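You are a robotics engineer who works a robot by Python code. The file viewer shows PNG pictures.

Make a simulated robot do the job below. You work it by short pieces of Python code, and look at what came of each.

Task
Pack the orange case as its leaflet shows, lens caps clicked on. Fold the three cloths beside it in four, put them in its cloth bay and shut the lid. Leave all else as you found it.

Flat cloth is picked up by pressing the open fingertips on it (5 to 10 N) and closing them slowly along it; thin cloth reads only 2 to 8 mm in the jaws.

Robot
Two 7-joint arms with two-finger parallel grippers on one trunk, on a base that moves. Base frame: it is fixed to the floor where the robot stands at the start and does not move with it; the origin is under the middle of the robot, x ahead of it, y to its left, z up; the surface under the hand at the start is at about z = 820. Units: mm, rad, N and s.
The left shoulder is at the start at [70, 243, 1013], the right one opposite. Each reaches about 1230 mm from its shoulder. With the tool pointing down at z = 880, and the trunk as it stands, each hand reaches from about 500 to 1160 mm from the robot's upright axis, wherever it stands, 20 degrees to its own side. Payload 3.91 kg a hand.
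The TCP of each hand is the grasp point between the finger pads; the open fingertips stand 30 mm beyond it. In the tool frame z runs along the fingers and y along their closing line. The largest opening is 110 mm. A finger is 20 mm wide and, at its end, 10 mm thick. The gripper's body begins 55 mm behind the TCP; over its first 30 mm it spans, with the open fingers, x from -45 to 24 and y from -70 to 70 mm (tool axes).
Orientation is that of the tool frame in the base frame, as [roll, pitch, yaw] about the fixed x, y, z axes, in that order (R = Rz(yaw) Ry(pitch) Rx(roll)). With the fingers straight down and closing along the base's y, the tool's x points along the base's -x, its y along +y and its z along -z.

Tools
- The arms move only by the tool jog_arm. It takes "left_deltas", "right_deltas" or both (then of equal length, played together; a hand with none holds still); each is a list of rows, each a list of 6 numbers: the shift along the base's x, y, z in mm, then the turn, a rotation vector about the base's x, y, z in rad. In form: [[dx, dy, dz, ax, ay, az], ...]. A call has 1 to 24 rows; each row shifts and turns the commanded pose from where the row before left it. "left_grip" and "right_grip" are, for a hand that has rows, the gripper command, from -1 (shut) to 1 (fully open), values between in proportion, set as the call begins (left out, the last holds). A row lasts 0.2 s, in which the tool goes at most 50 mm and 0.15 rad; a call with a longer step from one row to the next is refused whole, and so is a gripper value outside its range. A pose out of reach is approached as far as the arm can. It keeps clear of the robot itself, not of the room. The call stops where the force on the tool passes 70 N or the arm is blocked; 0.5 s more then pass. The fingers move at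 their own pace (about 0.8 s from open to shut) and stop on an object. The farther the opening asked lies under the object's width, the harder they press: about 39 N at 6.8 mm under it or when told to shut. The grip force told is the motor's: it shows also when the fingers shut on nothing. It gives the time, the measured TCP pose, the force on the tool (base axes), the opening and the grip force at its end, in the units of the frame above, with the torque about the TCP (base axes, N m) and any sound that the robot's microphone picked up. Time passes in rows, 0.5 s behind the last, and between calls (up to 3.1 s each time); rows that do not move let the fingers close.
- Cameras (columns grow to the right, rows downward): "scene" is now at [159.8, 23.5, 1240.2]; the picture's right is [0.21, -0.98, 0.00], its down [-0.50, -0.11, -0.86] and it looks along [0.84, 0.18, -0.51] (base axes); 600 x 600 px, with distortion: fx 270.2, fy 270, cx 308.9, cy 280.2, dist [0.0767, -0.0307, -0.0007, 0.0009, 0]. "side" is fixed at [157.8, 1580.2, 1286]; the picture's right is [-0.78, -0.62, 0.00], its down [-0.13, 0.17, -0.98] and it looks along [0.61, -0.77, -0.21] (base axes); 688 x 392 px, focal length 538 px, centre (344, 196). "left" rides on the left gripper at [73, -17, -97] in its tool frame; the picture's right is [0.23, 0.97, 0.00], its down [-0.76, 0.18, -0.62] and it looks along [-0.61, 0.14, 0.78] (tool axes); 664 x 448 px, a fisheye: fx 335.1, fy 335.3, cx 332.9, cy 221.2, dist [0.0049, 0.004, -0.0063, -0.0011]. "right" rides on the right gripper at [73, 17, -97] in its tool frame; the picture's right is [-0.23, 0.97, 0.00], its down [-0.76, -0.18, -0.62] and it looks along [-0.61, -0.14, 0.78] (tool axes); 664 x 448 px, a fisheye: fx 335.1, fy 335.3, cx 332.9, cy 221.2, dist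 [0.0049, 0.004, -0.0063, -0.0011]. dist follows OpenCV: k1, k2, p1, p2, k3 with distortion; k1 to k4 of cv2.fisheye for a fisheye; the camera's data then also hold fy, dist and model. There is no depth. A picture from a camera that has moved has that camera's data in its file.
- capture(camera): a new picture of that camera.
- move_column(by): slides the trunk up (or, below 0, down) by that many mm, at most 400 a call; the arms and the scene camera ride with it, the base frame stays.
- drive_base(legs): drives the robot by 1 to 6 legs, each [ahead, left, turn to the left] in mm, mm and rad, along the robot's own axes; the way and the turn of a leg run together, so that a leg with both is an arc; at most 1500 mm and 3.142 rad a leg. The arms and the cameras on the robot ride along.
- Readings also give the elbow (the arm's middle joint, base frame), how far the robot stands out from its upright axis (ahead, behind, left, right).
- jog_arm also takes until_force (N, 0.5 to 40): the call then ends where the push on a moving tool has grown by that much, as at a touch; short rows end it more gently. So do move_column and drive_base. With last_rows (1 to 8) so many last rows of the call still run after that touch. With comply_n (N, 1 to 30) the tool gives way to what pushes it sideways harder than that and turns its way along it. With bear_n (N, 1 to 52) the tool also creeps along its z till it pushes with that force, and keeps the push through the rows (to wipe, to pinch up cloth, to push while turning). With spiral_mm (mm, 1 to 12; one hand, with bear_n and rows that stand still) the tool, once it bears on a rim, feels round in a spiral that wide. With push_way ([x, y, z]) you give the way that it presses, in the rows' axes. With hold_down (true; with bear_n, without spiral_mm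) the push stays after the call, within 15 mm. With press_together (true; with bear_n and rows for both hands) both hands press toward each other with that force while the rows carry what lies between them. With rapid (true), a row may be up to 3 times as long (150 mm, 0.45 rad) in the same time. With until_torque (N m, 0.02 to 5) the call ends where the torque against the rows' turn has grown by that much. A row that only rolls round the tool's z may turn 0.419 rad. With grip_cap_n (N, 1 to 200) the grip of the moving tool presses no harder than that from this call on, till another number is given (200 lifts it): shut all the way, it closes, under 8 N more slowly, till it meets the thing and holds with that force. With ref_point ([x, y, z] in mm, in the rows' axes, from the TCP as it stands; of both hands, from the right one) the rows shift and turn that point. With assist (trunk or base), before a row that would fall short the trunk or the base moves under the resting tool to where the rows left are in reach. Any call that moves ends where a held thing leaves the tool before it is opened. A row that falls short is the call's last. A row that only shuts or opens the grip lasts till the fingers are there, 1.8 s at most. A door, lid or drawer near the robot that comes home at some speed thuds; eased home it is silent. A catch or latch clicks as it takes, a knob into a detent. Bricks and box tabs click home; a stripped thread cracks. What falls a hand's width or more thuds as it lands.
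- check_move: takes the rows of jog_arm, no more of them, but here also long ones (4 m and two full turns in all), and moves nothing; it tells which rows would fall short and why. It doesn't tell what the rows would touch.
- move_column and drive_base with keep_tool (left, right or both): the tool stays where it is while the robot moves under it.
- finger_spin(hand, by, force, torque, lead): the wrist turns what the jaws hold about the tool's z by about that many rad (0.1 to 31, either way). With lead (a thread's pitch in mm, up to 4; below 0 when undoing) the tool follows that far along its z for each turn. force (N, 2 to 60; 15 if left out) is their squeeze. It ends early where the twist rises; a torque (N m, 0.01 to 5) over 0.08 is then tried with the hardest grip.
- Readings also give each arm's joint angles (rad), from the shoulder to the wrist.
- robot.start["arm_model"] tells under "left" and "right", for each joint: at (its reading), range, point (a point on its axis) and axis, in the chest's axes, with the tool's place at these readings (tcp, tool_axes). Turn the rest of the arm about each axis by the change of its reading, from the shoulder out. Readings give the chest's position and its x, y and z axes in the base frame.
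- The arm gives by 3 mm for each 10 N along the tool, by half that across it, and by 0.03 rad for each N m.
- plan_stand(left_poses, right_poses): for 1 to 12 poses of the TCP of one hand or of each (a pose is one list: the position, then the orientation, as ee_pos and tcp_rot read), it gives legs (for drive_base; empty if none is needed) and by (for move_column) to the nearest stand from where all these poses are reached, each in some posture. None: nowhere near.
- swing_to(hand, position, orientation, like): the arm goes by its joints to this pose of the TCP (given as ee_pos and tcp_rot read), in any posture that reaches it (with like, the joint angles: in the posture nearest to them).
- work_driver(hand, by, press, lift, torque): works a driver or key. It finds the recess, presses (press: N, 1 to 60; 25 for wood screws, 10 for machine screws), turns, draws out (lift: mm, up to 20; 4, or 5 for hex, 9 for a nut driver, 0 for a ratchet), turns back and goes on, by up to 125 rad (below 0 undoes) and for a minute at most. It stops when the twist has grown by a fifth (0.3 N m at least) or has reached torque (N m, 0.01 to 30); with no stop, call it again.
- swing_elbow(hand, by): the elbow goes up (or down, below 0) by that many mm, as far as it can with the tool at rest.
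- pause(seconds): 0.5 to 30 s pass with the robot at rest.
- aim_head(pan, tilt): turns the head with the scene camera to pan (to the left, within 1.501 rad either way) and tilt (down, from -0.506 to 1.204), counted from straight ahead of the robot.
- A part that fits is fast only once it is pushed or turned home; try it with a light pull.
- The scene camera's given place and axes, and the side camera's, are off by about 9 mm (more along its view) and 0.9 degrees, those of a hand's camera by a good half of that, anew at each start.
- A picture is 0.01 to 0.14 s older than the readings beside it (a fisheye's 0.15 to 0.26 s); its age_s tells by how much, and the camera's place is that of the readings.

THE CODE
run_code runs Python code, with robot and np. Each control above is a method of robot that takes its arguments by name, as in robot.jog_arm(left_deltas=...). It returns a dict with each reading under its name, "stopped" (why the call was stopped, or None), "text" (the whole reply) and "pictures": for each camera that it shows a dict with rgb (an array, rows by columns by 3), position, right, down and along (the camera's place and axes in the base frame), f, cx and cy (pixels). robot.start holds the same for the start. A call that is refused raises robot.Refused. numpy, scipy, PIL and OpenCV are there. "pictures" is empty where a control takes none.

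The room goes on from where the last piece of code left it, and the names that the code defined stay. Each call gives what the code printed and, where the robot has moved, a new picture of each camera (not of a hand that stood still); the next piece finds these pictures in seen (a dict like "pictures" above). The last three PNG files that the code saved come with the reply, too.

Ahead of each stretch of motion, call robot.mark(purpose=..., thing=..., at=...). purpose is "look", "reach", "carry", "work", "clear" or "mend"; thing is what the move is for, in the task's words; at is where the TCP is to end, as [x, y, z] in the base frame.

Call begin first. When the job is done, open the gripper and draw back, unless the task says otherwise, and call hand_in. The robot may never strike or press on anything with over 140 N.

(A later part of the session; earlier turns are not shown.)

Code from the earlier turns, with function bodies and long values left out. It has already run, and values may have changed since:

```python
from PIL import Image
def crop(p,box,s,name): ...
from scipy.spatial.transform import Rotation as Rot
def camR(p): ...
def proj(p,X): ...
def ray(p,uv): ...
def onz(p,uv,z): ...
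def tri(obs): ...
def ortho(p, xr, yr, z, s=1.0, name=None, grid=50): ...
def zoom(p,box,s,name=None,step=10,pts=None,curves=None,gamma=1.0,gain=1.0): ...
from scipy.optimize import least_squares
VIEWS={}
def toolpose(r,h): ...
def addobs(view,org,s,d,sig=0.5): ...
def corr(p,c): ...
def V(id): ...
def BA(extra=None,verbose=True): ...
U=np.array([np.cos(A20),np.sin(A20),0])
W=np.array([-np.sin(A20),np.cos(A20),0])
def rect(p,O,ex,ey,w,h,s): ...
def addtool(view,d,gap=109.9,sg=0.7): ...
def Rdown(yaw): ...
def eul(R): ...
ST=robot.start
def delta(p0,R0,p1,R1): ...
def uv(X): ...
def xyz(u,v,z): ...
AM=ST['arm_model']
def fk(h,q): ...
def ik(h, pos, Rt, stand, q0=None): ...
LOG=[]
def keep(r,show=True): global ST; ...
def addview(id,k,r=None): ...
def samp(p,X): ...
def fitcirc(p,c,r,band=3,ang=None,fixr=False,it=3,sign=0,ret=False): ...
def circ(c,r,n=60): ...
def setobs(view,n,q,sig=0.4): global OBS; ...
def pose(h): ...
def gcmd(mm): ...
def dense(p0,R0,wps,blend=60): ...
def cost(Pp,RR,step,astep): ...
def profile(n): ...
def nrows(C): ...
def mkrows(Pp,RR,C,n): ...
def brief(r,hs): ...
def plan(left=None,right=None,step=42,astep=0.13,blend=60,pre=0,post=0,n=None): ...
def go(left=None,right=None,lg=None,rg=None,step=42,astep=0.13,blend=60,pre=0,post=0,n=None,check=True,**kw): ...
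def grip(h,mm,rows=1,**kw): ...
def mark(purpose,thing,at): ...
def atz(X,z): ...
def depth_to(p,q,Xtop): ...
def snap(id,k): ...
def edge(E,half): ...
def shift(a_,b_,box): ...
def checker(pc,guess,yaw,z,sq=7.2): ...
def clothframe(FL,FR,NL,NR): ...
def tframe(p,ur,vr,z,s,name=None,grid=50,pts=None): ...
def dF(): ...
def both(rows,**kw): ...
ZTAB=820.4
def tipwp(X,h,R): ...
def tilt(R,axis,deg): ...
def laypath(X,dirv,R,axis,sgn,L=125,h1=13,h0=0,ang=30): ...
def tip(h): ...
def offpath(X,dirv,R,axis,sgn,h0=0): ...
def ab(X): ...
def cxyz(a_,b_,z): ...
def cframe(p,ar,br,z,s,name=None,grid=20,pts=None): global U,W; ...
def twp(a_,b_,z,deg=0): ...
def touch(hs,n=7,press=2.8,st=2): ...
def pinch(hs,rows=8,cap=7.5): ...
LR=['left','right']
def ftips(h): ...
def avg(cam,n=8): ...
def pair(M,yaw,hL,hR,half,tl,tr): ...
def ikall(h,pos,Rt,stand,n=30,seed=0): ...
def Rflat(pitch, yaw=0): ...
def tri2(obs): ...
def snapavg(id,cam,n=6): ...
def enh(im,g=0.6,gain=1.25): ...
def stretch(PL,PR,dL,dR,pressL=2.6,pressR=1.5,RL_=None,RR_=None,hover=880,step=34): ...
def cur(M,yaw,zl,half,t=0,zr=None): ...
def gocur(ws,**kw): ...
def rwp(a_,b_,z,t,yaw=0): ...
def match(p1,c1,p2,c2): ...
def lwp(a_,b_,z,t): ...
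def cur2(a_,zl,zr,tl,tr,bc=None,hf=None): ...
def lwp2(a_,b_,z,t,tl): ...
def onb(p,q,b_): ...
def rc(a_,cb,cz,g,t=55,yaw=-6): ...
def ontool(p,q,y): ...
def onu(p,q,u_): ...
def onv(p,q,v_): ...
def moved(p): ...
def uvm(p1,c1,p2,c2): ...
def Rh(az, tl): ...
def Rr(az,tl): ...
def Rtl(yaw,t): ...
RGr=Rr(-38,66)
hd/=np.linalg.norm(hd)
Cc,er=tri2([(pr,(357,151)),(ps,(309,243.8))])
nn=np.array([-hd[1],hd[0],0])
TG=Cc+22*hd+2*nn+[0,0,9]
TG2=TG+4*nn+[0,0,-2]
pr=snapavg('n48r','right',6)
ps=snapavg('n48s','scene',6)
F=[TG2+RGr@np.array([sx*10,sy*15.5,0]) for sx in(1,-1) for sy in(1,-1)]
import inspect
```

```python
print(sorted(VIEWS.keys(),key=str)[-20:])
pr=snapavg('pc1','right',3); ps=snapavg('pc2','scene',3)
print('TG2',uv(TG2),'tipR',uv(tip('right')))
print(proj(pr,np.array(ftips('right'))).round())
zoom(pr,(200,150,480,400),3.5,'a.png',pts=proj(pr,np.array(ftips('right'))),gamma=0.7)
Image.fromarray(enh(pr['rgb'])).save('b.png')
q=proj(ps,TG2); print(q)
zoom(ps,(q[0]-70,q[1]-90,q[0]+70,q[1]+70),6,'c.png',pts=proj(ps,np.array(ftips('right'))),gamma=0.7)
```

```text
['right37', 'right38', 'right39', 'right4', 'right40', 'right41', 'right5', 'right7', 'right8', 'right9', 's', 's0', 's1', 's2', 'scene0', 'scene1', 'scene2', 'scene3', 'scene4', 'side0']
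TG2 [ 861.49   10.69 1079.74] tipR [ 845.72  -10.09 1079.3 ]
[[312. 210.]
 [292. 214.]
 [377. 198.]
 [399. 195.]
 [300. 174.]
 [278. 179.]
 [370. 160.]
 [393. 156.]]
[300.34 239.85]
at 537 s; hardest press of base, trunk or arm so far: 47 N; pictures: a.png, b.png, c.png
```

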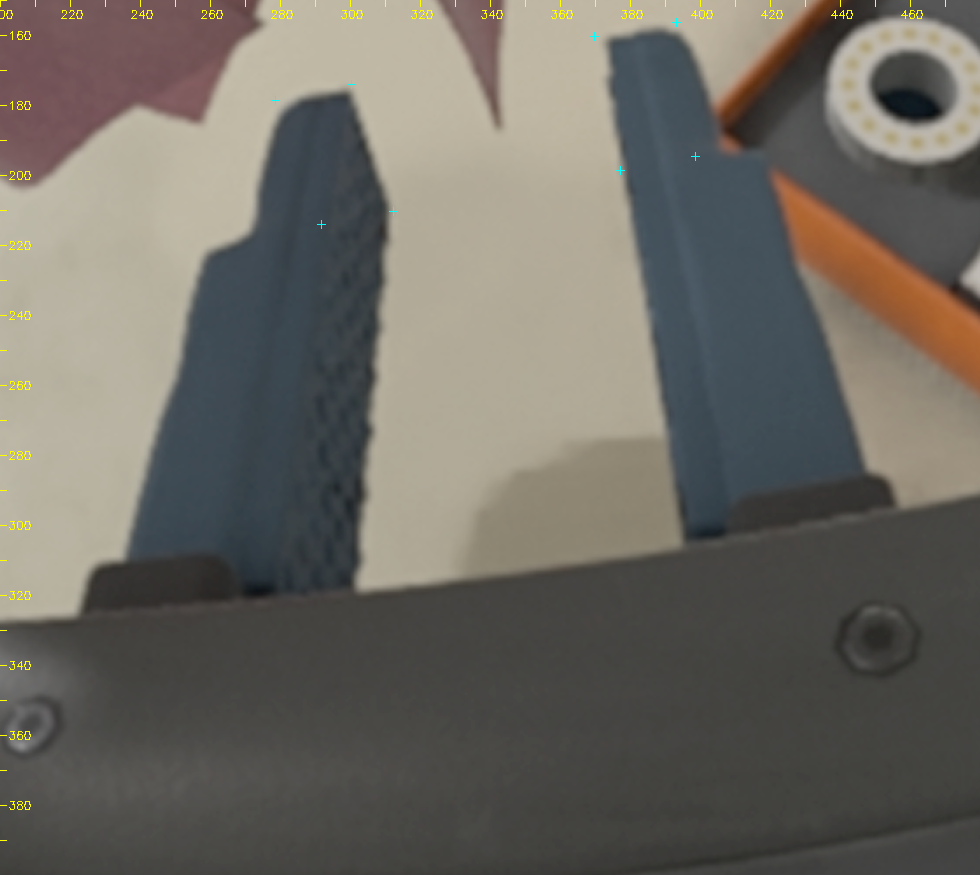

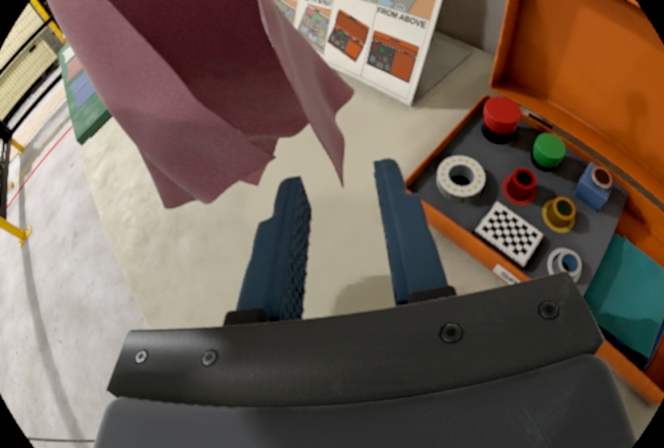

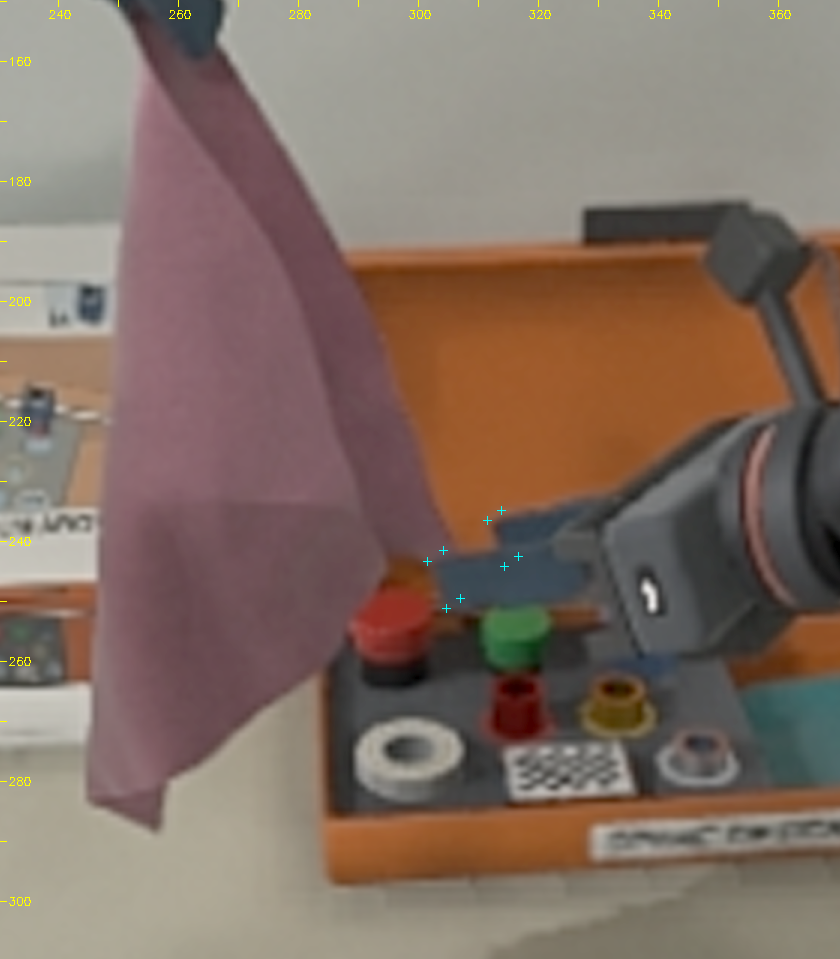

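```python
mark('reach','pink cloth corner',TG2-30*RGr[:,2])
r=go(right=[(TG2-30*RGr[:,2],RGr)],step=12,post=1)
pr=snapavg('pc3','right',3); ps=snapavg('pc4','scene',3)
zoom(pr,(200,80,480,330),3.5,'a.png',pts=proj(pr,np.array(ftips('right'))),gamma=0.7)
q=proj(ps,TG2); 
zoom(ps,(q[0]-70,q[1]-90,q[0]+70,q[1]+70),6,'c.png',pts=proj(ps,np.array(ftips('right'))),gamma=0.7)
```

```text
right uv [ 844.4  -11.2 1091.4] xyz [ 797.3  278.3 1091.4] rot [  -1.52   65.89 -109.58] gap 30.4 gF 0.1 F [0.2, -0.6, 0.3] T [-0.05, -0.02, 0.08] elbow [ 545. -514. 1464.] q [2.327, 0.611, -2.477, 2.201, -0.326, -0.337, -0.763]
t 538.7 stopped: None | ["right joints allow a turn about the tool's z of: [6.283, -2.443]", 'hardest press of base, trunk or arm so far: 47 N', 'stops so far: 1']
at 539 s; hardest press of base, trunk or arm so far: 47 N; pictures: scene, right, side, a.png, c.png
```

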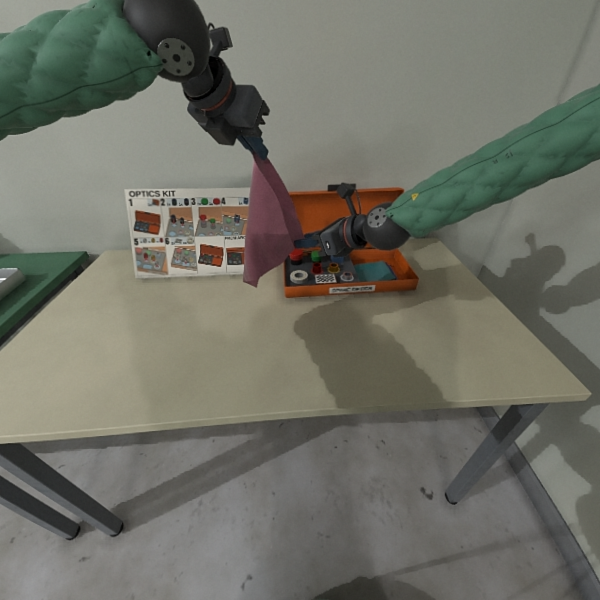

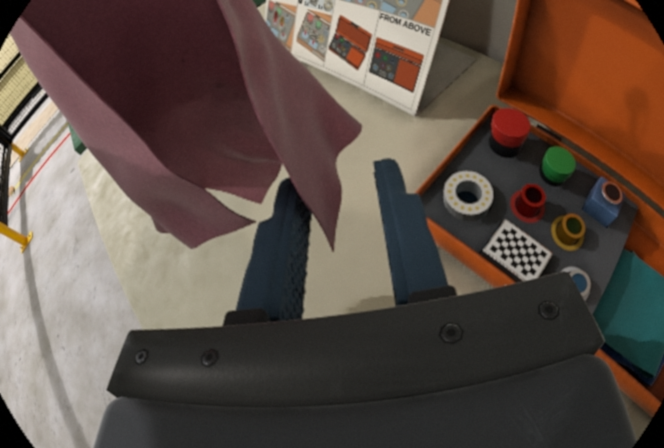

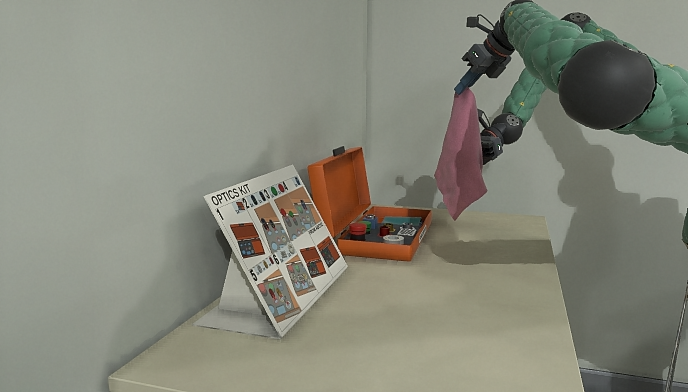

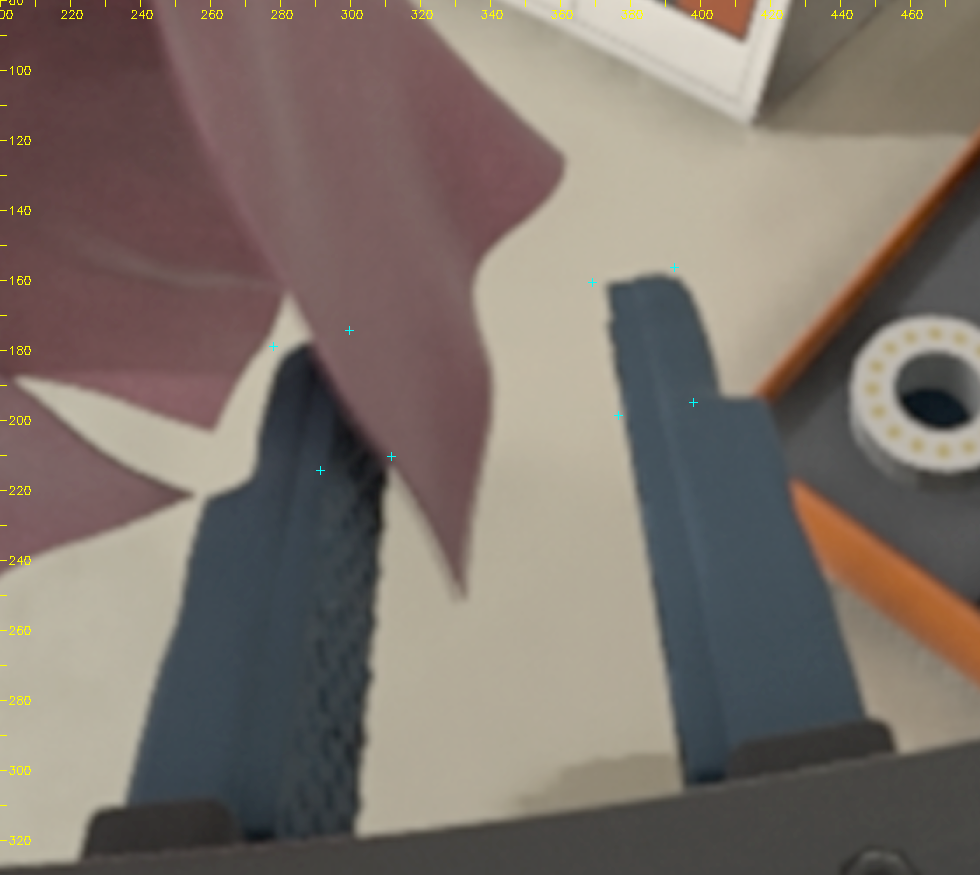

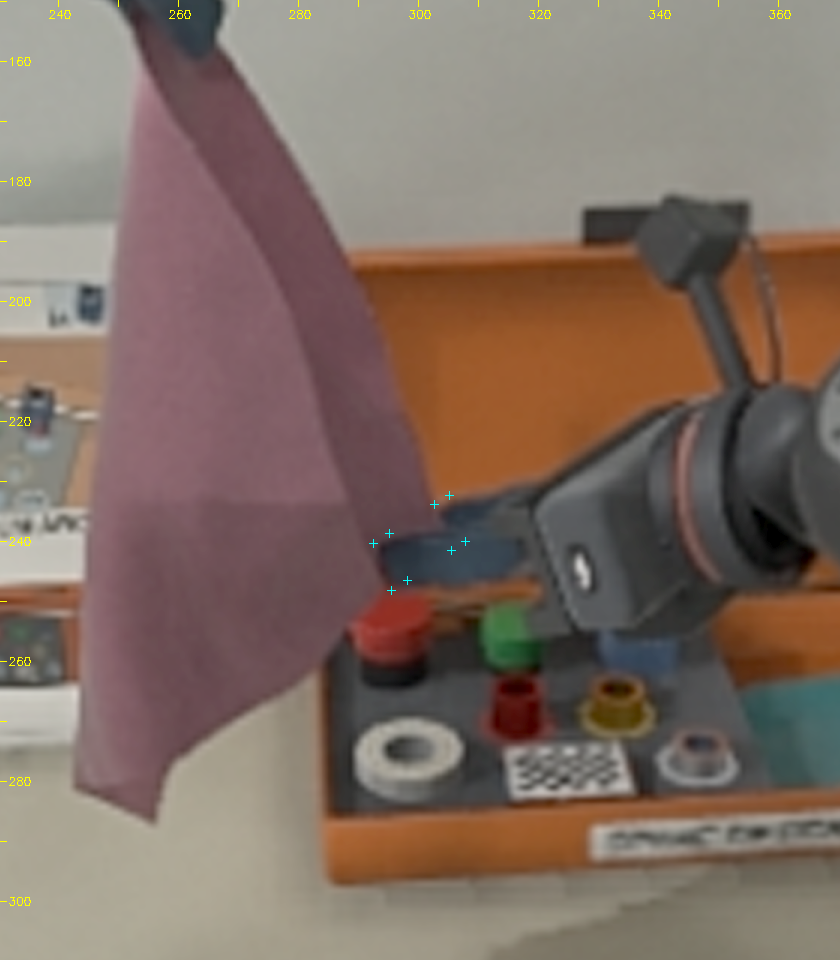

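```python
r=grip('right',0,rows=1,grip_cap_n=20)
pr=snapavg('pc5','right',3); ps=snapavg('pc6','scene',3)
zoom(pr,(200,40,480,290),3.5,'a.png',gamma=0.7)
q=proj(ps,TG2); 
zoom(ps,(q[0]-70,q[1]-90,q[0]+70,q[1]+70),6,'c.png',pts=proj(ps,np.array(ftips('right'))),gamma=0.7)
print(np.linalg.norm(tip('left')-tip('right')), uv(tip('left')),uv(tip('right')))
```

```text
right uv [ 843.9  -11.  1091.9] xyz [ 796.8  278.3 1091.9] rot [  -1.18   65.89 -109.41] gap 1.8 gF 28.6 F [0.2, -0.5, 0.2] T [-0.04, -0.03, 0.08] elbow [ 544. -514. 1465.] q [2.328, 0.609, -2.478, 2.203, -0.325, -0.337, -0.764]
t 540.5 stopped: None | ["right joints allow a turn about the tool's z of: [6.283, -2.443]", 'hardest press of base, trunk or arm so far: 47 N', 'stops so far: 1']
204.64807673799072 [ 849.62   80.27 1271.72] [ 860.84   10.54 1079.65]
at 541 s; hardest press of base, trunk or arm so far: 47 N; pictures: scene, right, side, a.png, c.png
```

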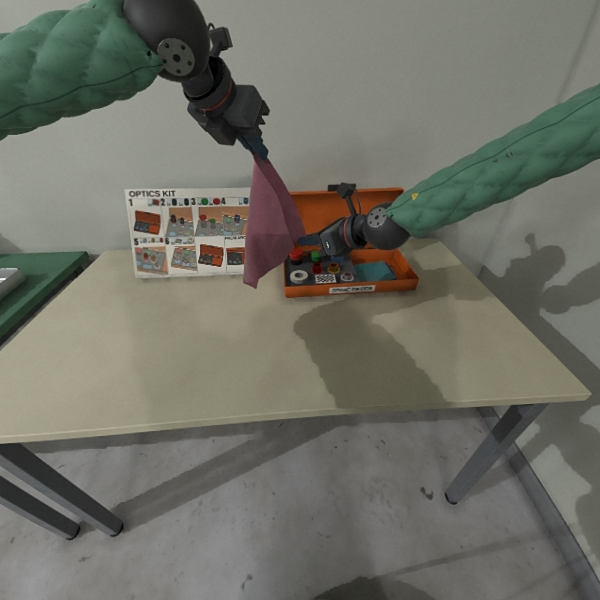

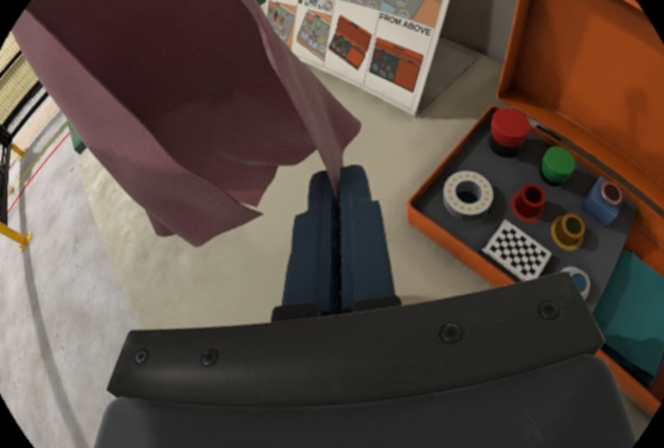

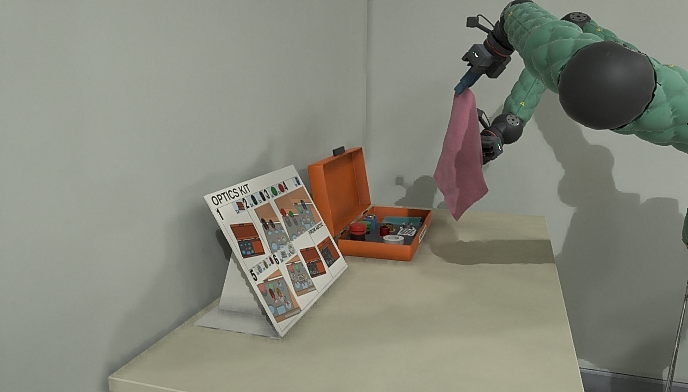

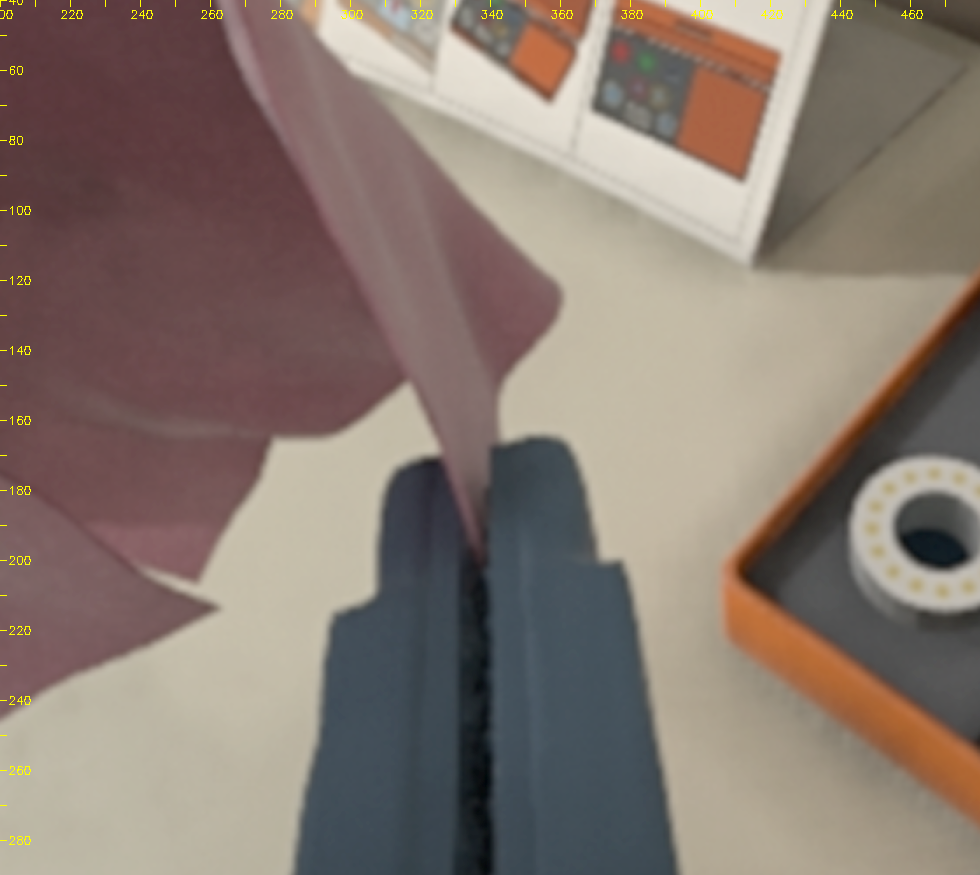

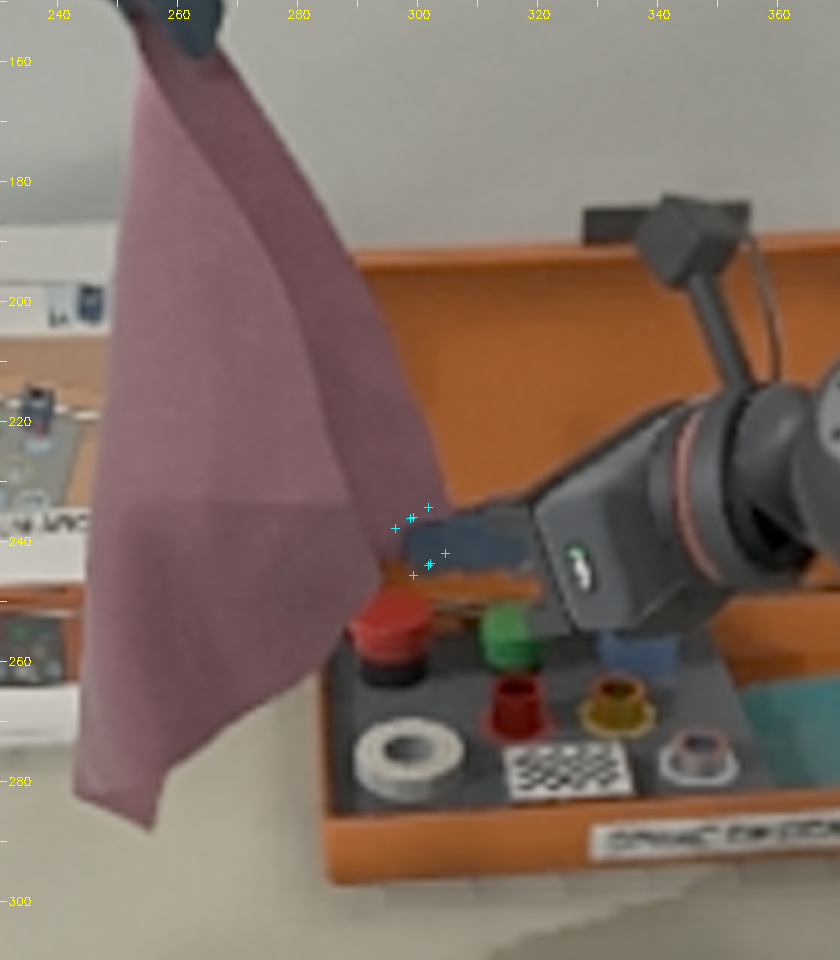

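```python
for h in LR:
    am=robot.start['arm_model'][h]
    print(h,[np.round(j['range'],2).tolist() for j in (am['joints'] if 'joints' in am else am)] if True else '')
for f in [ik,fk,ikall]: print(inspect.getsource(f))
for L in LOG[-150::8]:
    if 'right_joint angles' in L and 'left_joint angles' in L:
        print(round(L['clock']),'R',uv(np.array(L['right_ee_pos'])).round(),np.round(L['right_joint angles'],2),'L',uv(np.array(L['left_ee_pos'])).round(),np.round(L['left_joint angles'],2))
print(ST['chest position'],ST['trunk travel left (down, up)'])
```

```text
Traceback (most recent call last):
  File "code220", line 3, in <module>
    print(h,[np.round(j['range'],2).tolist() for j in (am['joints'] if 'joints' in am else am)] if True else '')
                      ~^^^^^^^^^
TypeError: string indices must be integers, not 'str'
at 541 s; hardest press of base, trunk or arm so far: 47 N; pictures: none, as the robot has not moved
```

```python
for h in LR:
    am=robot.start['arm_model'][h]
    print(h,list(am.keys()),np.round(am['range'],2).tolist() if 'range' in am else '')
for L in LOG[-150::8]:
    if 'right_joint angles' in L and 'left_joint angles' in L:
        print(round(L['clock']),'R',uv(np.array(L['right_ee_pos'])).round(),np.round(L['right_joint angles'],2),'L',uv(np.array(L['left_ee_pos'])).round(),np.round(L['left_joint angles'],2))
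print(ST['chest position'],ST['trunk travel left (down, up)'])
```

```text
left ['at', 'range', 'point', 'axis', 'slides', 'tcp', 'tool_axes'] [[-1.15, 2.97], [-0.4, 2.57], [-2.57, 2.57], [0.03, 2.51], [-2.86, 2.86], [-2.01, 2.01], [-3.0, 3.0]]
right ['at', 'range', 'point', 'axis', 'slides', 'tcp', 'tool_axes'] [[-1.15, 2.97], [-0.4, 2.57], [-2.57, 2.57], [0.03, 2.51], [-2.86, 2.86], [-2.01, 2.01], [-3.0, 3.0]]
166 R [766.  40. 852.] [ 1.65  0.52 -1.59  2.01 -1.51  1.55 -1.72] L [741. 457. 924.] [ 1.61  1.33 -1.39  2.11  1.68 -1.75 -0.83]
194 R [732. 261. 860.] [ 1.8   0.09 -1.72  1.78 -1.38  1.4   0.13] L [742. 455. 860.] [ 1.52  1.34 -1.42  2.13  1.6  -1.66 -0.83]
216 R [750. 262. 895.] [ 1.74  0.1  -1.59  1.73 -1.42  1.54 -1.47] L [761. 455. 852.] [ 1.49  1.31 -1.41  2.09  1.59 -1.66  0.74]
230 R [750. 272. 862.] [ 1.7   0.08 -1.62  1.72 -1.45  1.51 -1.46] L [760. 446. 852.] [ 1.49  1.3  -1.41  2.1   1.58 -1.66  0.75]
251 R [689. 274. 854.] [ 1.62  0.16 -1.56  1.91 -1.57  1.34 -1.38] L [690. 406. 855.] [ 1.41  1.4  -1.32  2.24  1.75 -1.49  0.84]
273 R [966. 261. 852.] [ 1.66  0.01 -1.63  1.2  -1.48  1.54 -1.96] L [962. 452. 852.] [ 1.42  0.99 -1.28  1.6   1.49 -1.73 -0.8 ]
297 R [940. 263. 854.] [ 1.78  0.06 -1.8   1.57 -2.02  1.33 -1.54] L [941. 437. 854.] [ 1.56  1.19 -1.55  1.95  1.1  -1.14 -0.71]
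313 R [754. 267. 852.] [ 1.66  0.09 -1.6   1.72 -1.5   1.54  0.05] L [978. 423. 851.] [ 1.62  0.95 -1.56  1.57  1.59 -1.61 -0.94]
334 R [1004. -376.  902.] [ 1.62  1.04 -1.51  1.76 -1.88  1.25 -0.86] L [ 996. -199.  888.] [ 1.71  0.1  -1.66  1.43  1.2  -1.41 -0.16]
355 R [1068. -407.  940.] [ 1.53  0.86 -1.31  1.15 -1.07  1.56 -2.8 ] L [1082. -233.  900.] [ 1.67 -0.1  -1.56  0.88  1.46 -1.51 -0.54]
370 R [1045. -205.  868.] [ 1.7   0.56 -1.7   1.41 -1.71  1.78 -2.37] L [ 879.   54. 1013.] [ 1.73  0.53 -1.39  1.74  1.74 -1.8  -0.28]
388 R [ 879. -270.  898.] [ 1.69  0.94 -1.56  1.86 -1.48  1.65 -0.83] L [ 668. -157.  898.] [ 1.66  0.22 -1.48  2.    1.67 -1.63  0.4 ]
401 R [ 759. -326.  883.] [ 1.68  1.18 -1.55  2.13 -1.48  1.64 -0.8 ] L [ 726. -153.  881.] [ 1.62  0.23 -1.49  1.89  1.64 -1.64  0.29]
426 R [ 923. -400.  996.] [ 1.76  0.98 -1.49  1.6  -1.41  1.88 -0.96] L [ 916. -227.  992.] [ 1.72  0.02 -1.42  1.25  1.72 -1.77 -0.26]
441 R [1062. -475.  933.] [ 1.49  0.9  -1.26  1.04 -0.92  1.59 -2.94] L [1053. -314.  921.] [ 1.66 -0.17 -1.49  0.78  1.74 -1.4  -0.58]
452 R [1054. -395.  894.] [ 1.36  0.92 -1.2   1.21 -0.86  1.4  -2.84] L [1054. -335.  859.] [ 1.59 -0.2  -1.51  0.74  1.74 -1.33 -0.62]
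469 R [788.  61. 895.] [ 1.69  0.46 -1.55  1.93 -1.45  1.6  -1.48] L [ 741.  328. 1040.] [ 1.88  1.1  -1.46  2.1   1.89 -1.82 -0.48]
494 R [ 791.   57. 1353.] [ 2.02  0.41 -1.4   1.69 -1.11  1.84 -2.88] L [ 809.  142. 1169.] [ 1.23  0.91 -1.07  1.88  2.7  -1.12 -1.19]
523 R [ 784. -108. 1107.] [ 1.61  1.06 -1.6   2.04 -0.52  0.81 -1.18] L [ 787.   92. 1294.] [ 1.78  0.87 -1.25  2.13  1.65 -1.17 -2.74]
[119.4, 66.1, 1171.4] [-617.0, 323.0]
at 541 s; hardest press of base, trunk or arm so far: 47 N; pictures: none, as the robot has not moved
```

```python
UP=np.array([0,0,1.])
def RLs(T,psi,az=0):
    z=-W*np.sin(np.radians(T))-UP*np.cos(np.radians(T)); x0=U; x1=-W*np.cos(np.radians(T))+UP*np.sin(np.radians(T))
    x=x0*np.cos(np.radians(psi))+x1*np.sin(np.radians(psi)); y=np.cross(z,x)
    return tilt(np.stack([x,y,z],1),UP,az)
def RRs(t): return tilt(Rr(0,0),W,t)   # t>0: tool points back toward robot
print(RRs(30)[:,2]@U, np.degrees(Rot.from_matrix(RLs(45,90,60)@pose('left')[1].T).magnitude()))
def tw(X,R): return (X-30*R[:,2],R)
def edge(M,phi,s):
    d=W*np.cos(np.radians(phi))+UP*np.sin(np.radians(phi)); M=xyz(*M); return M+d*s/2,M-d*s/2
WL=[];WR=[]
for M,phi,s,RL_,RR_ in [((810,100,1170),48,199,RLs(47,80,42),Rr(-24,46)),((755,165,1140),22,199,RLs(50,68,22),Rr(-10,22)),((700,215,1100),0,201,RLs(52,56,8),Rr(0,0))]:
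    a,b=edge(M,phi,s); WL.append(tw(a,RL_)); WR.append(tw(b,RR_))
def simq(h,rows):
    c=np.array(ST['chest position']); A=np.array(ST['chest axes']); 
    Rb=A.T if abs(A[0,1]-np.sin(0.344))<0.05 else A
    p,R=pose(h); q=np.array(ST[h+'_joint angles']); rg=np.array(AM[h]['range']); out=[]
    p0,R0,_=fk(h,q); off=Rb.T@(p-c)-p0
    for r_ in rows:
        p=p+np.array(r_[:3]); R=Rot.from_rotvec(r_[3:]).as_matrix()@R; pl=Rb.T@(p-c)-off; Rl=Rb.T@R; qq=q.copy()
        def f(q_):
            P,RR,_=fk(h,q_); return np.r_[P-pl,200*Rot.from_matrix(RR@Rl.T).as_rotvec(),2*(q_-qq)]
        s=least_squares(f,np.clip(q,rg[:,0]+.01,rg[:,1]-.01),bounds=(rg[:,0],rg[:,1])); q=s.x
        out.append((q.round(2),round(np.linalg.norm(s.fun[:6]),1),uv(Rb@fk(h,q)[2][3]+c).round()))
    return out
a=plan(WL,WR,step=26,astep=0.085)
print(len(a['left_deltas'])); print(robot.check_move(**a)['text'])
for h in LR:
    for o in simq(h,a[h+'_deltas'])[::2]: print(h,*o)
```

```text
-0.5 0.24276238835321273
18
every row is in reach
left [ 1.85  0.82 -1.34  2.11  1.39 -1.28 -2.29] 0.0 [ 577.  630. 1290.]
left [ 1.81  0.91 -1.31  2.15  1.47 -1.21 -2.39] 0.0 [ 546.  665. 1267.]
left [ 1.76  1.01 -1.28  2.18  1.57 -1.14 -2.52] 0.0 [ 507.  700. 1242.]
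left [ 1.7   1.11 -1.25  2.2   1.69 -1.08 -2.66] 0.0 [ 467.  729. 1221.]
left [ 1.65  1.2  -1.23  2.22  1.82 -1.03 -2.81] 0.0 [ 426.  752. 1202.]
left [ 1.58  1.28 -1.22  2.22  1.95 -1.   -2.98] 0.0 [ 385.  770. 1188.]
left [ 0.91  1.2  -0.49  2.23  1.92 -1.22 -3.  ] 0.1 [ 386.  759. 1069.]
left [ 0.59  1.02 -0.11  2.23  1.89 -1.45 -3.  ] 0.0 [389. 720. 956.]
left [ 0.47  0.87  0.07  2.23  1.88 -1.64 -3.  ] 0.0 [389. 675. 879.]
right [ 2.35  0.6  -2.49  2.2  -0.31 -0.3  -0.76] 0.0 [ 543. -509. 1473.]
right [ 2.42  0.54 -2.52  2.19 -0.29 -0.15 -0.75] 0.0 [ 530. -486. 1508.]
right [ 2.48  0.49 -2.53  2.17 -0.28  0.03 -0.74] 0.0 [ 518. -458. 1539.]
right [ 2.54  0.41 -2.53  2.14 -0.28  0.18 -0.73] 0.0 [ 507. -422. 1568.]
right [ 2.58  0.33 -2.53  2.12 -0.28  0.32 -0.72] 0.0 [ 496. -378. 1595.]
right [ 2.61  0.24 -2.52  2.09 -0.29  0.46 -0.71] 0.0 [ 488. -334. 1615.]
right [ 2.65  0.15 -2.5   2.06 -0.3   0.58 -0.7 ] 0.0 [ 476. -283. 1632.]
right [ 2.69  0.05 -2.48  2.04 -0.31  0.68 -0.69] 0.0 [ 459. -227. 1645.]
right [ 2.71 -0.04 -2.46  2.02 -0.32  0.77 -0.68] 0.0 [ 445. -182. 1651.]
at 541 s; hardest press of base, trunk or arm so far: 47 N; pictures: scene, side
```

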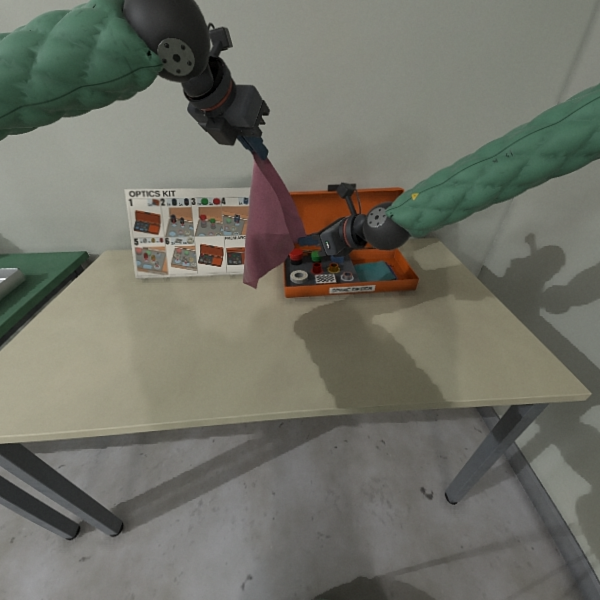

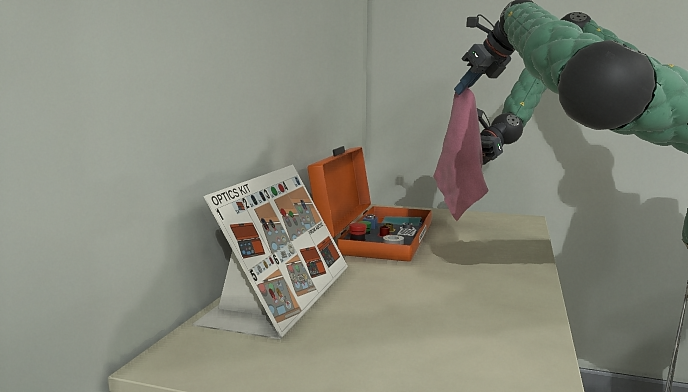

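```python
WL=[];WR=[]
for M,phi,s,RL_,RR_ in [((810,100,1170),48,199,RLs(46,72,46),Rr(-24,46)),((755,165,1140),22,199,RLs(47,52,31),Rr(-10,22)),((700,215,1100),0,201,RLs(48,32,18),Rr(0,0))]:
    a,b=edge(M,phi,s); WL.append(tw(a,RL_)); WR.append(tw(b,RR_))
a=plan(WL,WR,step=26,astep=0.085)
print(len(a['left_deltas'])); print(robot.check_move(**a)['text'])
for h in ['left']:
    for o in simq(h,a[h+'_deltas'])[::2]: print(h,*o)
def seps(a):
    P={h:pose(h) for h in LR}; out=[]
    for i in range(len(a['left_deltas'])):
        T=[]
        for h in LR:
            r_=a[h+'_deltas'][i]; p,R=P[h]; P[h]=(p+np.array(r_[:3]),Rot.from_rotvec(r_[3:]).as_matrix()@R); T.append(P[h][0]+30*P[h][1][:,2])
        out.append((round(np.linalg.norm(T[0]-T[1])),round(T[0][2]),round(T[1][2])))
    return out
print(seps(a))
```

```text
18
every row is in reach
left [ 1.85  0.81 -1.34  2.11  1.39 -1.29 -2.27] 0.0 [ 578.  629. 1290.]
left [ 1.81  0.9  -1.31  2.15  1.46 -1.24 -2.29] 0.0 [ 548.  663. 1270.]
left [ 1.77  1.   -1.28  2.19  1.54 -1.17 -2.32] 0.0 [ 511.  697. 1247.]
left [ 1.73  1.1  -1.27  2.22  1.62 -1.12 -2.37] 0.0 [ 472.  726. 1228.]
left [ 1.69  1.19 -1.26  2.24  1.72 -1.08 -2.42] 0.0 [ 430.  749. 1211.]
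left [ 1.64  1.28 -1.26  2.26  1.81 -1.03 -2.49] 0.0 [ 387.  769. 1197.]
left [ 1.59  1.36 -1.27  2.28  1.91 -1.   -2.55] 0.0 [ 346.  782. 1188.]
left [ 1.55  1.43 -1.29  2.29  2.01 -0.98 -2.61] 0.0 [ 308.  792. 1181.]
left [ 1.51  1.49 -1.31  2.3   2.09 -0.97 -2.67] 0.0 [ 276.  798. 1178.]
[(203, 1269, 1081), (201, 1265, 1083), (199, 1259, 1086), (198, 1253, 1089), (197, 1245, 1092), (196, 1237, 1094), (196, 1228, 1096), (195, 1218, 1098), (195, 1207, 1099), (195, 1196, 1100), (196, 1183, 1101), (197, 1171, 1101), (197, 1157, 1101), (197, 1143, 1101), (197, 1129, 1101), (199, 1114, 1100), (200, 1104, 1100), (201, 1100, 1100)]
at 541 s; hardest press of base, trunk or arm so far: 47 N; pictures: scene, side
```

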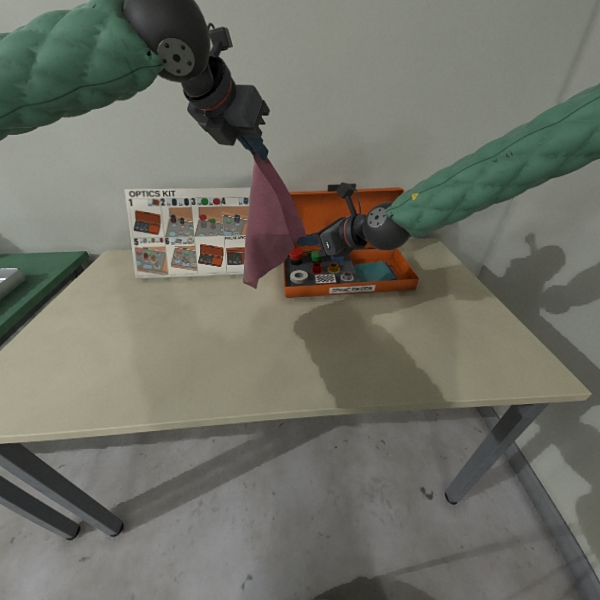

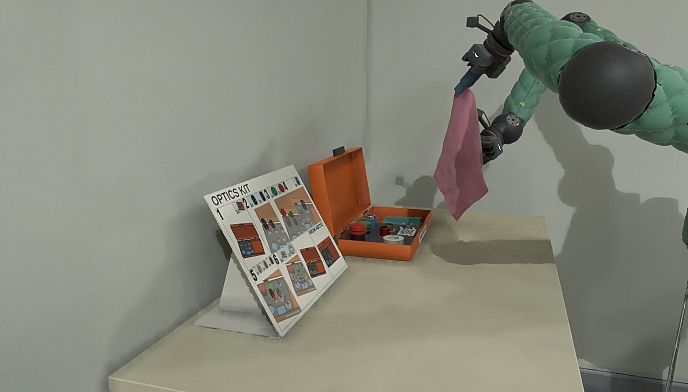

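```python
mark('mend','pink cloth',WR[-1][0])
r=go(left=WL,right=WR,step=26,astep=0.085,post=2)
ps=snapavg('pc7','scene',3); pd=snapavg('pc8','side',3)
q=proj(ps,xyz(700,215,990)); zoom(ps,(q[0]-110,q[1]-110,q[0]+110,q[1]+110),4,'a.png',gamma=0.7)
q=proj(pd,xyz(700,215,990)); zoom(pd,(q[0]-90,q[1]-100,q[0]+90,q[1]+100),4,'b.png',gamma=0.7)
```

```text
left uv [ 692.9  335.5 1120.1] xyz [ 536.4  552.3 1120.1] rot [  43.41   23.32 -164.82] gap 1.8 gF 19.6 F [-2.3, 0.3, 0.9] T [0.07, -0.18, 0.15] elbow [ 276.  799. 1176.] q [1.499, 1.491, -1.309, 2.297, 2.086, -0.963, -2.674]
right uv [ 701.   113.4 1130. ] xyz [ 619.9  346.3 1130. ] rot [ -0.09   0.11 -70.11] gap 1.8 gF 19.4 F [0.0, -0.3, -0.4] T [0.01, 0.0, 0.02] elbow [ 518. -270. 1604.] q [2.539, 0.14, -2.271, 2.021, -0.693, 0.915, -0.37]
t 545.8 stopped: None | ["left joints allow a turn about the tool's z of: [0.175, -5.585]", "right joints allow a turn about the tool's z of: [3.84, -2.967]", 'hardest press of base, trunk or arm so far: 47 N', 'stops so far: 1']
at 546 s; hardest press of base, trunk or arm so far: 47 N; pictures: scene, right, left, side, a.png, b.png
```

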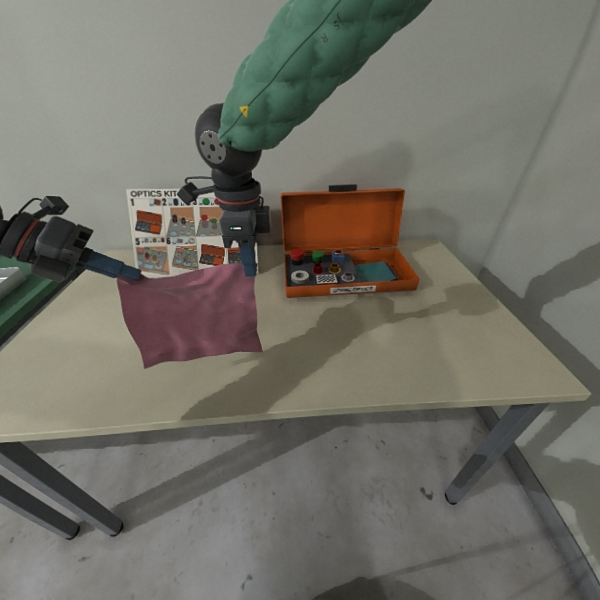

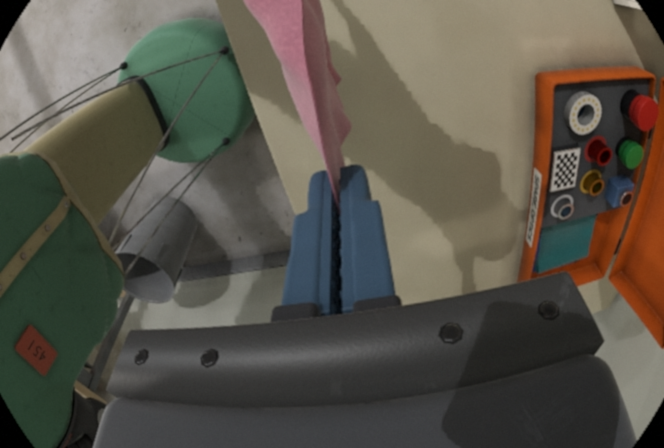

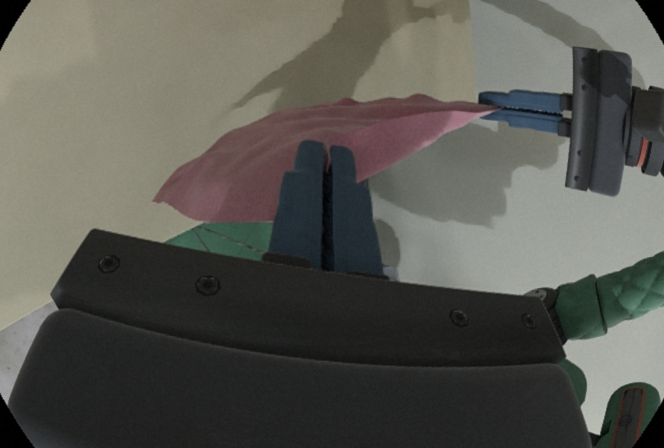

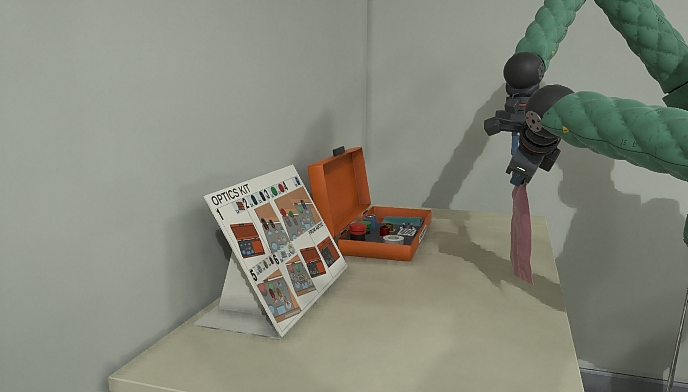

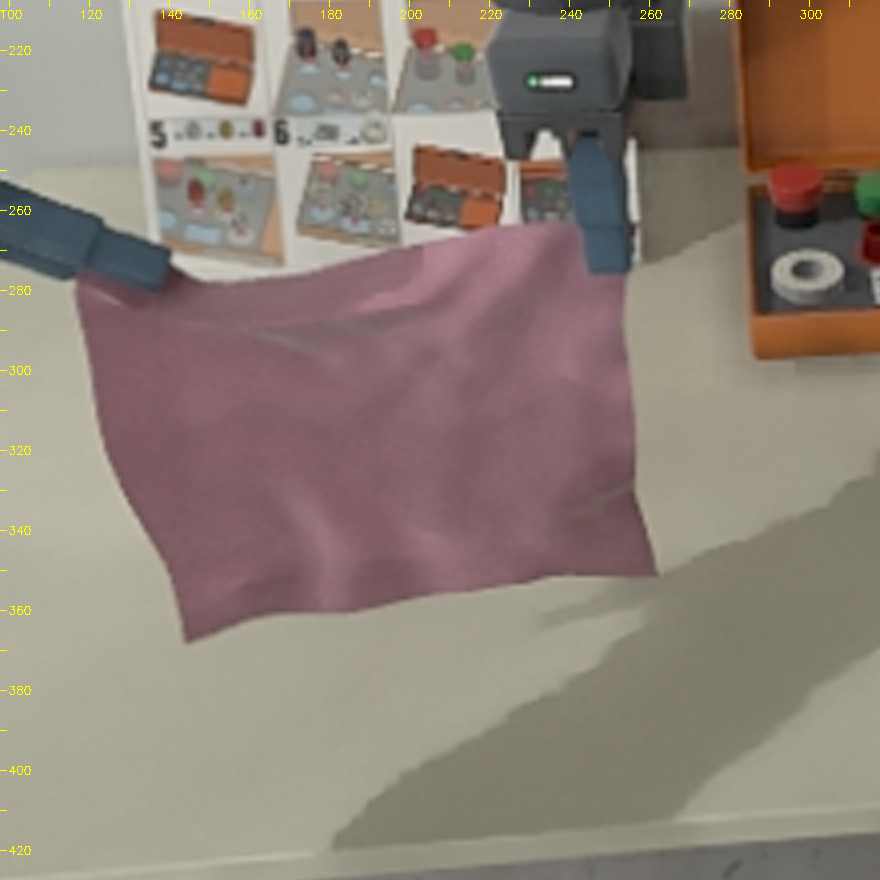

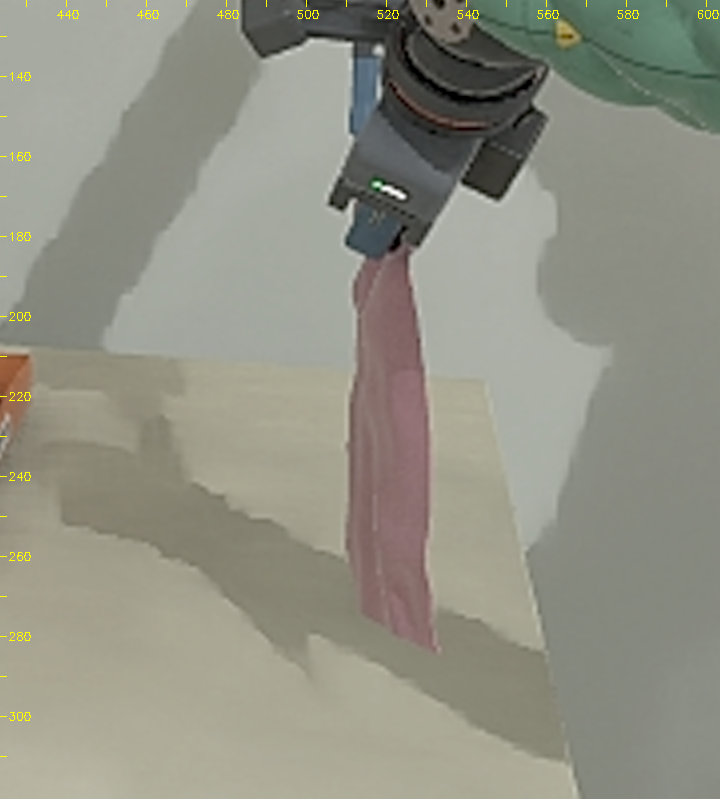

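```python
for n_,a_,b_ in [('A',(144,368),(533,284)),('D',(262,351.5),(514,275))]:
    X,e=tri2([(ps,a_),(pd,b_)]); print(n_,uv(X).round(),e)
for n_,a_ in [('A',(144,368)),('D',(262,351.5)),('B',(117.5,278)),('mid',(200,357))]:
    print(n_,uv(onu(ps,np.array([a_],float),700)).round())
vL,vR=317,113
prof=[(690,238,RLs(48,30,16),0),(725,195,RLs(48,26,14),4),(790,130,RLs(47,18,10),13),(860,62,RLs(46,8,5),24),(903,24,RLs(45,2,2),31),(916,11,RLs(45,0,0),33)]
WL=[tw(xyz(u_-4,vL,ZTAB+h_+2),RL_) for u_,h_,RL_,t_ in prof]; WR=[tw(xyz(u_,vR,ZTAB+h_),RRs(t_)) for u_,h_,RL_,t_ in prof]
a=plan(WL,WR,step=22,astep=0.085,blend=40)
print(len(a['left_deltas'])); print(robot.check_move(**a)['text'])
for h in LR:
    for o in simq(h,a[h+'_deltas'])[1::3]: print(h,*o)
print(seps(a))
```

```text
A [654. 353. 898.] [0.1, 0.1]
D [703. 122. 843.] [16.6, 16.6]
A [700. 393. 838.]
D [700. 115. 872.]
B [ 700.  348. 1097.]
mid [700. 259. 865.]
19
every row is in reach
left [ 1.47  1.51 -1.33  2.31  2.09 -0.94 -2.7 ] 0.0 [ 267.  803. 1172.]
left [ 1.41  1.46 -1.39  2.25  2.07 -0.9  -2.74] 0.0 [ 290.  799. 1162.]
left [ 1.37  1.38 -1.43  2.14  2.07 -0.9  -2.76] 0.0 [ 333.  789. 1148.]
left [ 1.33  1.29 -1.46  2.01  2.09 -0.92 -2.77] 0.0 [ 377.  775. 1132.]
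left [ 1.3   1.2  -1.48  1.87  2.12 -0.95 -2.78] 0.0 [ 420.  755. 1114.]
left [ 1.29  1.1  -1.5   1.72  2.14 -0.99 -2.79] 0.0 [ 464.  730. 1095.]
right [ 2.52  0.12 -2.29  2.04 -0.71  0.87 -0.35] 0.0 [ 526. -256. 1599.]
right [ 2.41  0.1  -2.33  1.98 -0.72  0.86 -0.39] 0.0 [ 573. -246. 1558.]
right [ 2.27  0.1  -2.34  1.85 -0.69  0.94 -0.49] 0.0 [ 624. -247. 1500.]
right [ 2.13  0.09 -2.35  1.68 -0.65  1.05 -0.6 ] 0.0 [ 666. -245. 1437.]
right [ 1.99  0.08 -2.35  1.49 -0.6   1.18 -0.71] 0.0 [ 698. -234. 1369.]
right [ 1.84  0.03 -2.34  1.25 -0.55  1.36 -0.81] 0.0 [ 721. -212. 1295.]
[(201, 1092, 1092), (203, 1076, 1075), (204, 1055, 1053), (204, 1037, 1035), (204, 1021, 1019), (204, 1006, 1003), (204, 991, 989), (204, 977, 974), (204, 962, 959), (204, 947, 944), (204, 933, 930), (204, 918, 916), (204, 904, 901), (204, 889, 887), (204, 875, 873), (204, 862, 859), (204, 848, 846), (204, 838, 836), (204, 833, 831)]
at 546 s; hardest press of base, trunk or arm so far: 47 N; pictures: scene, side
```

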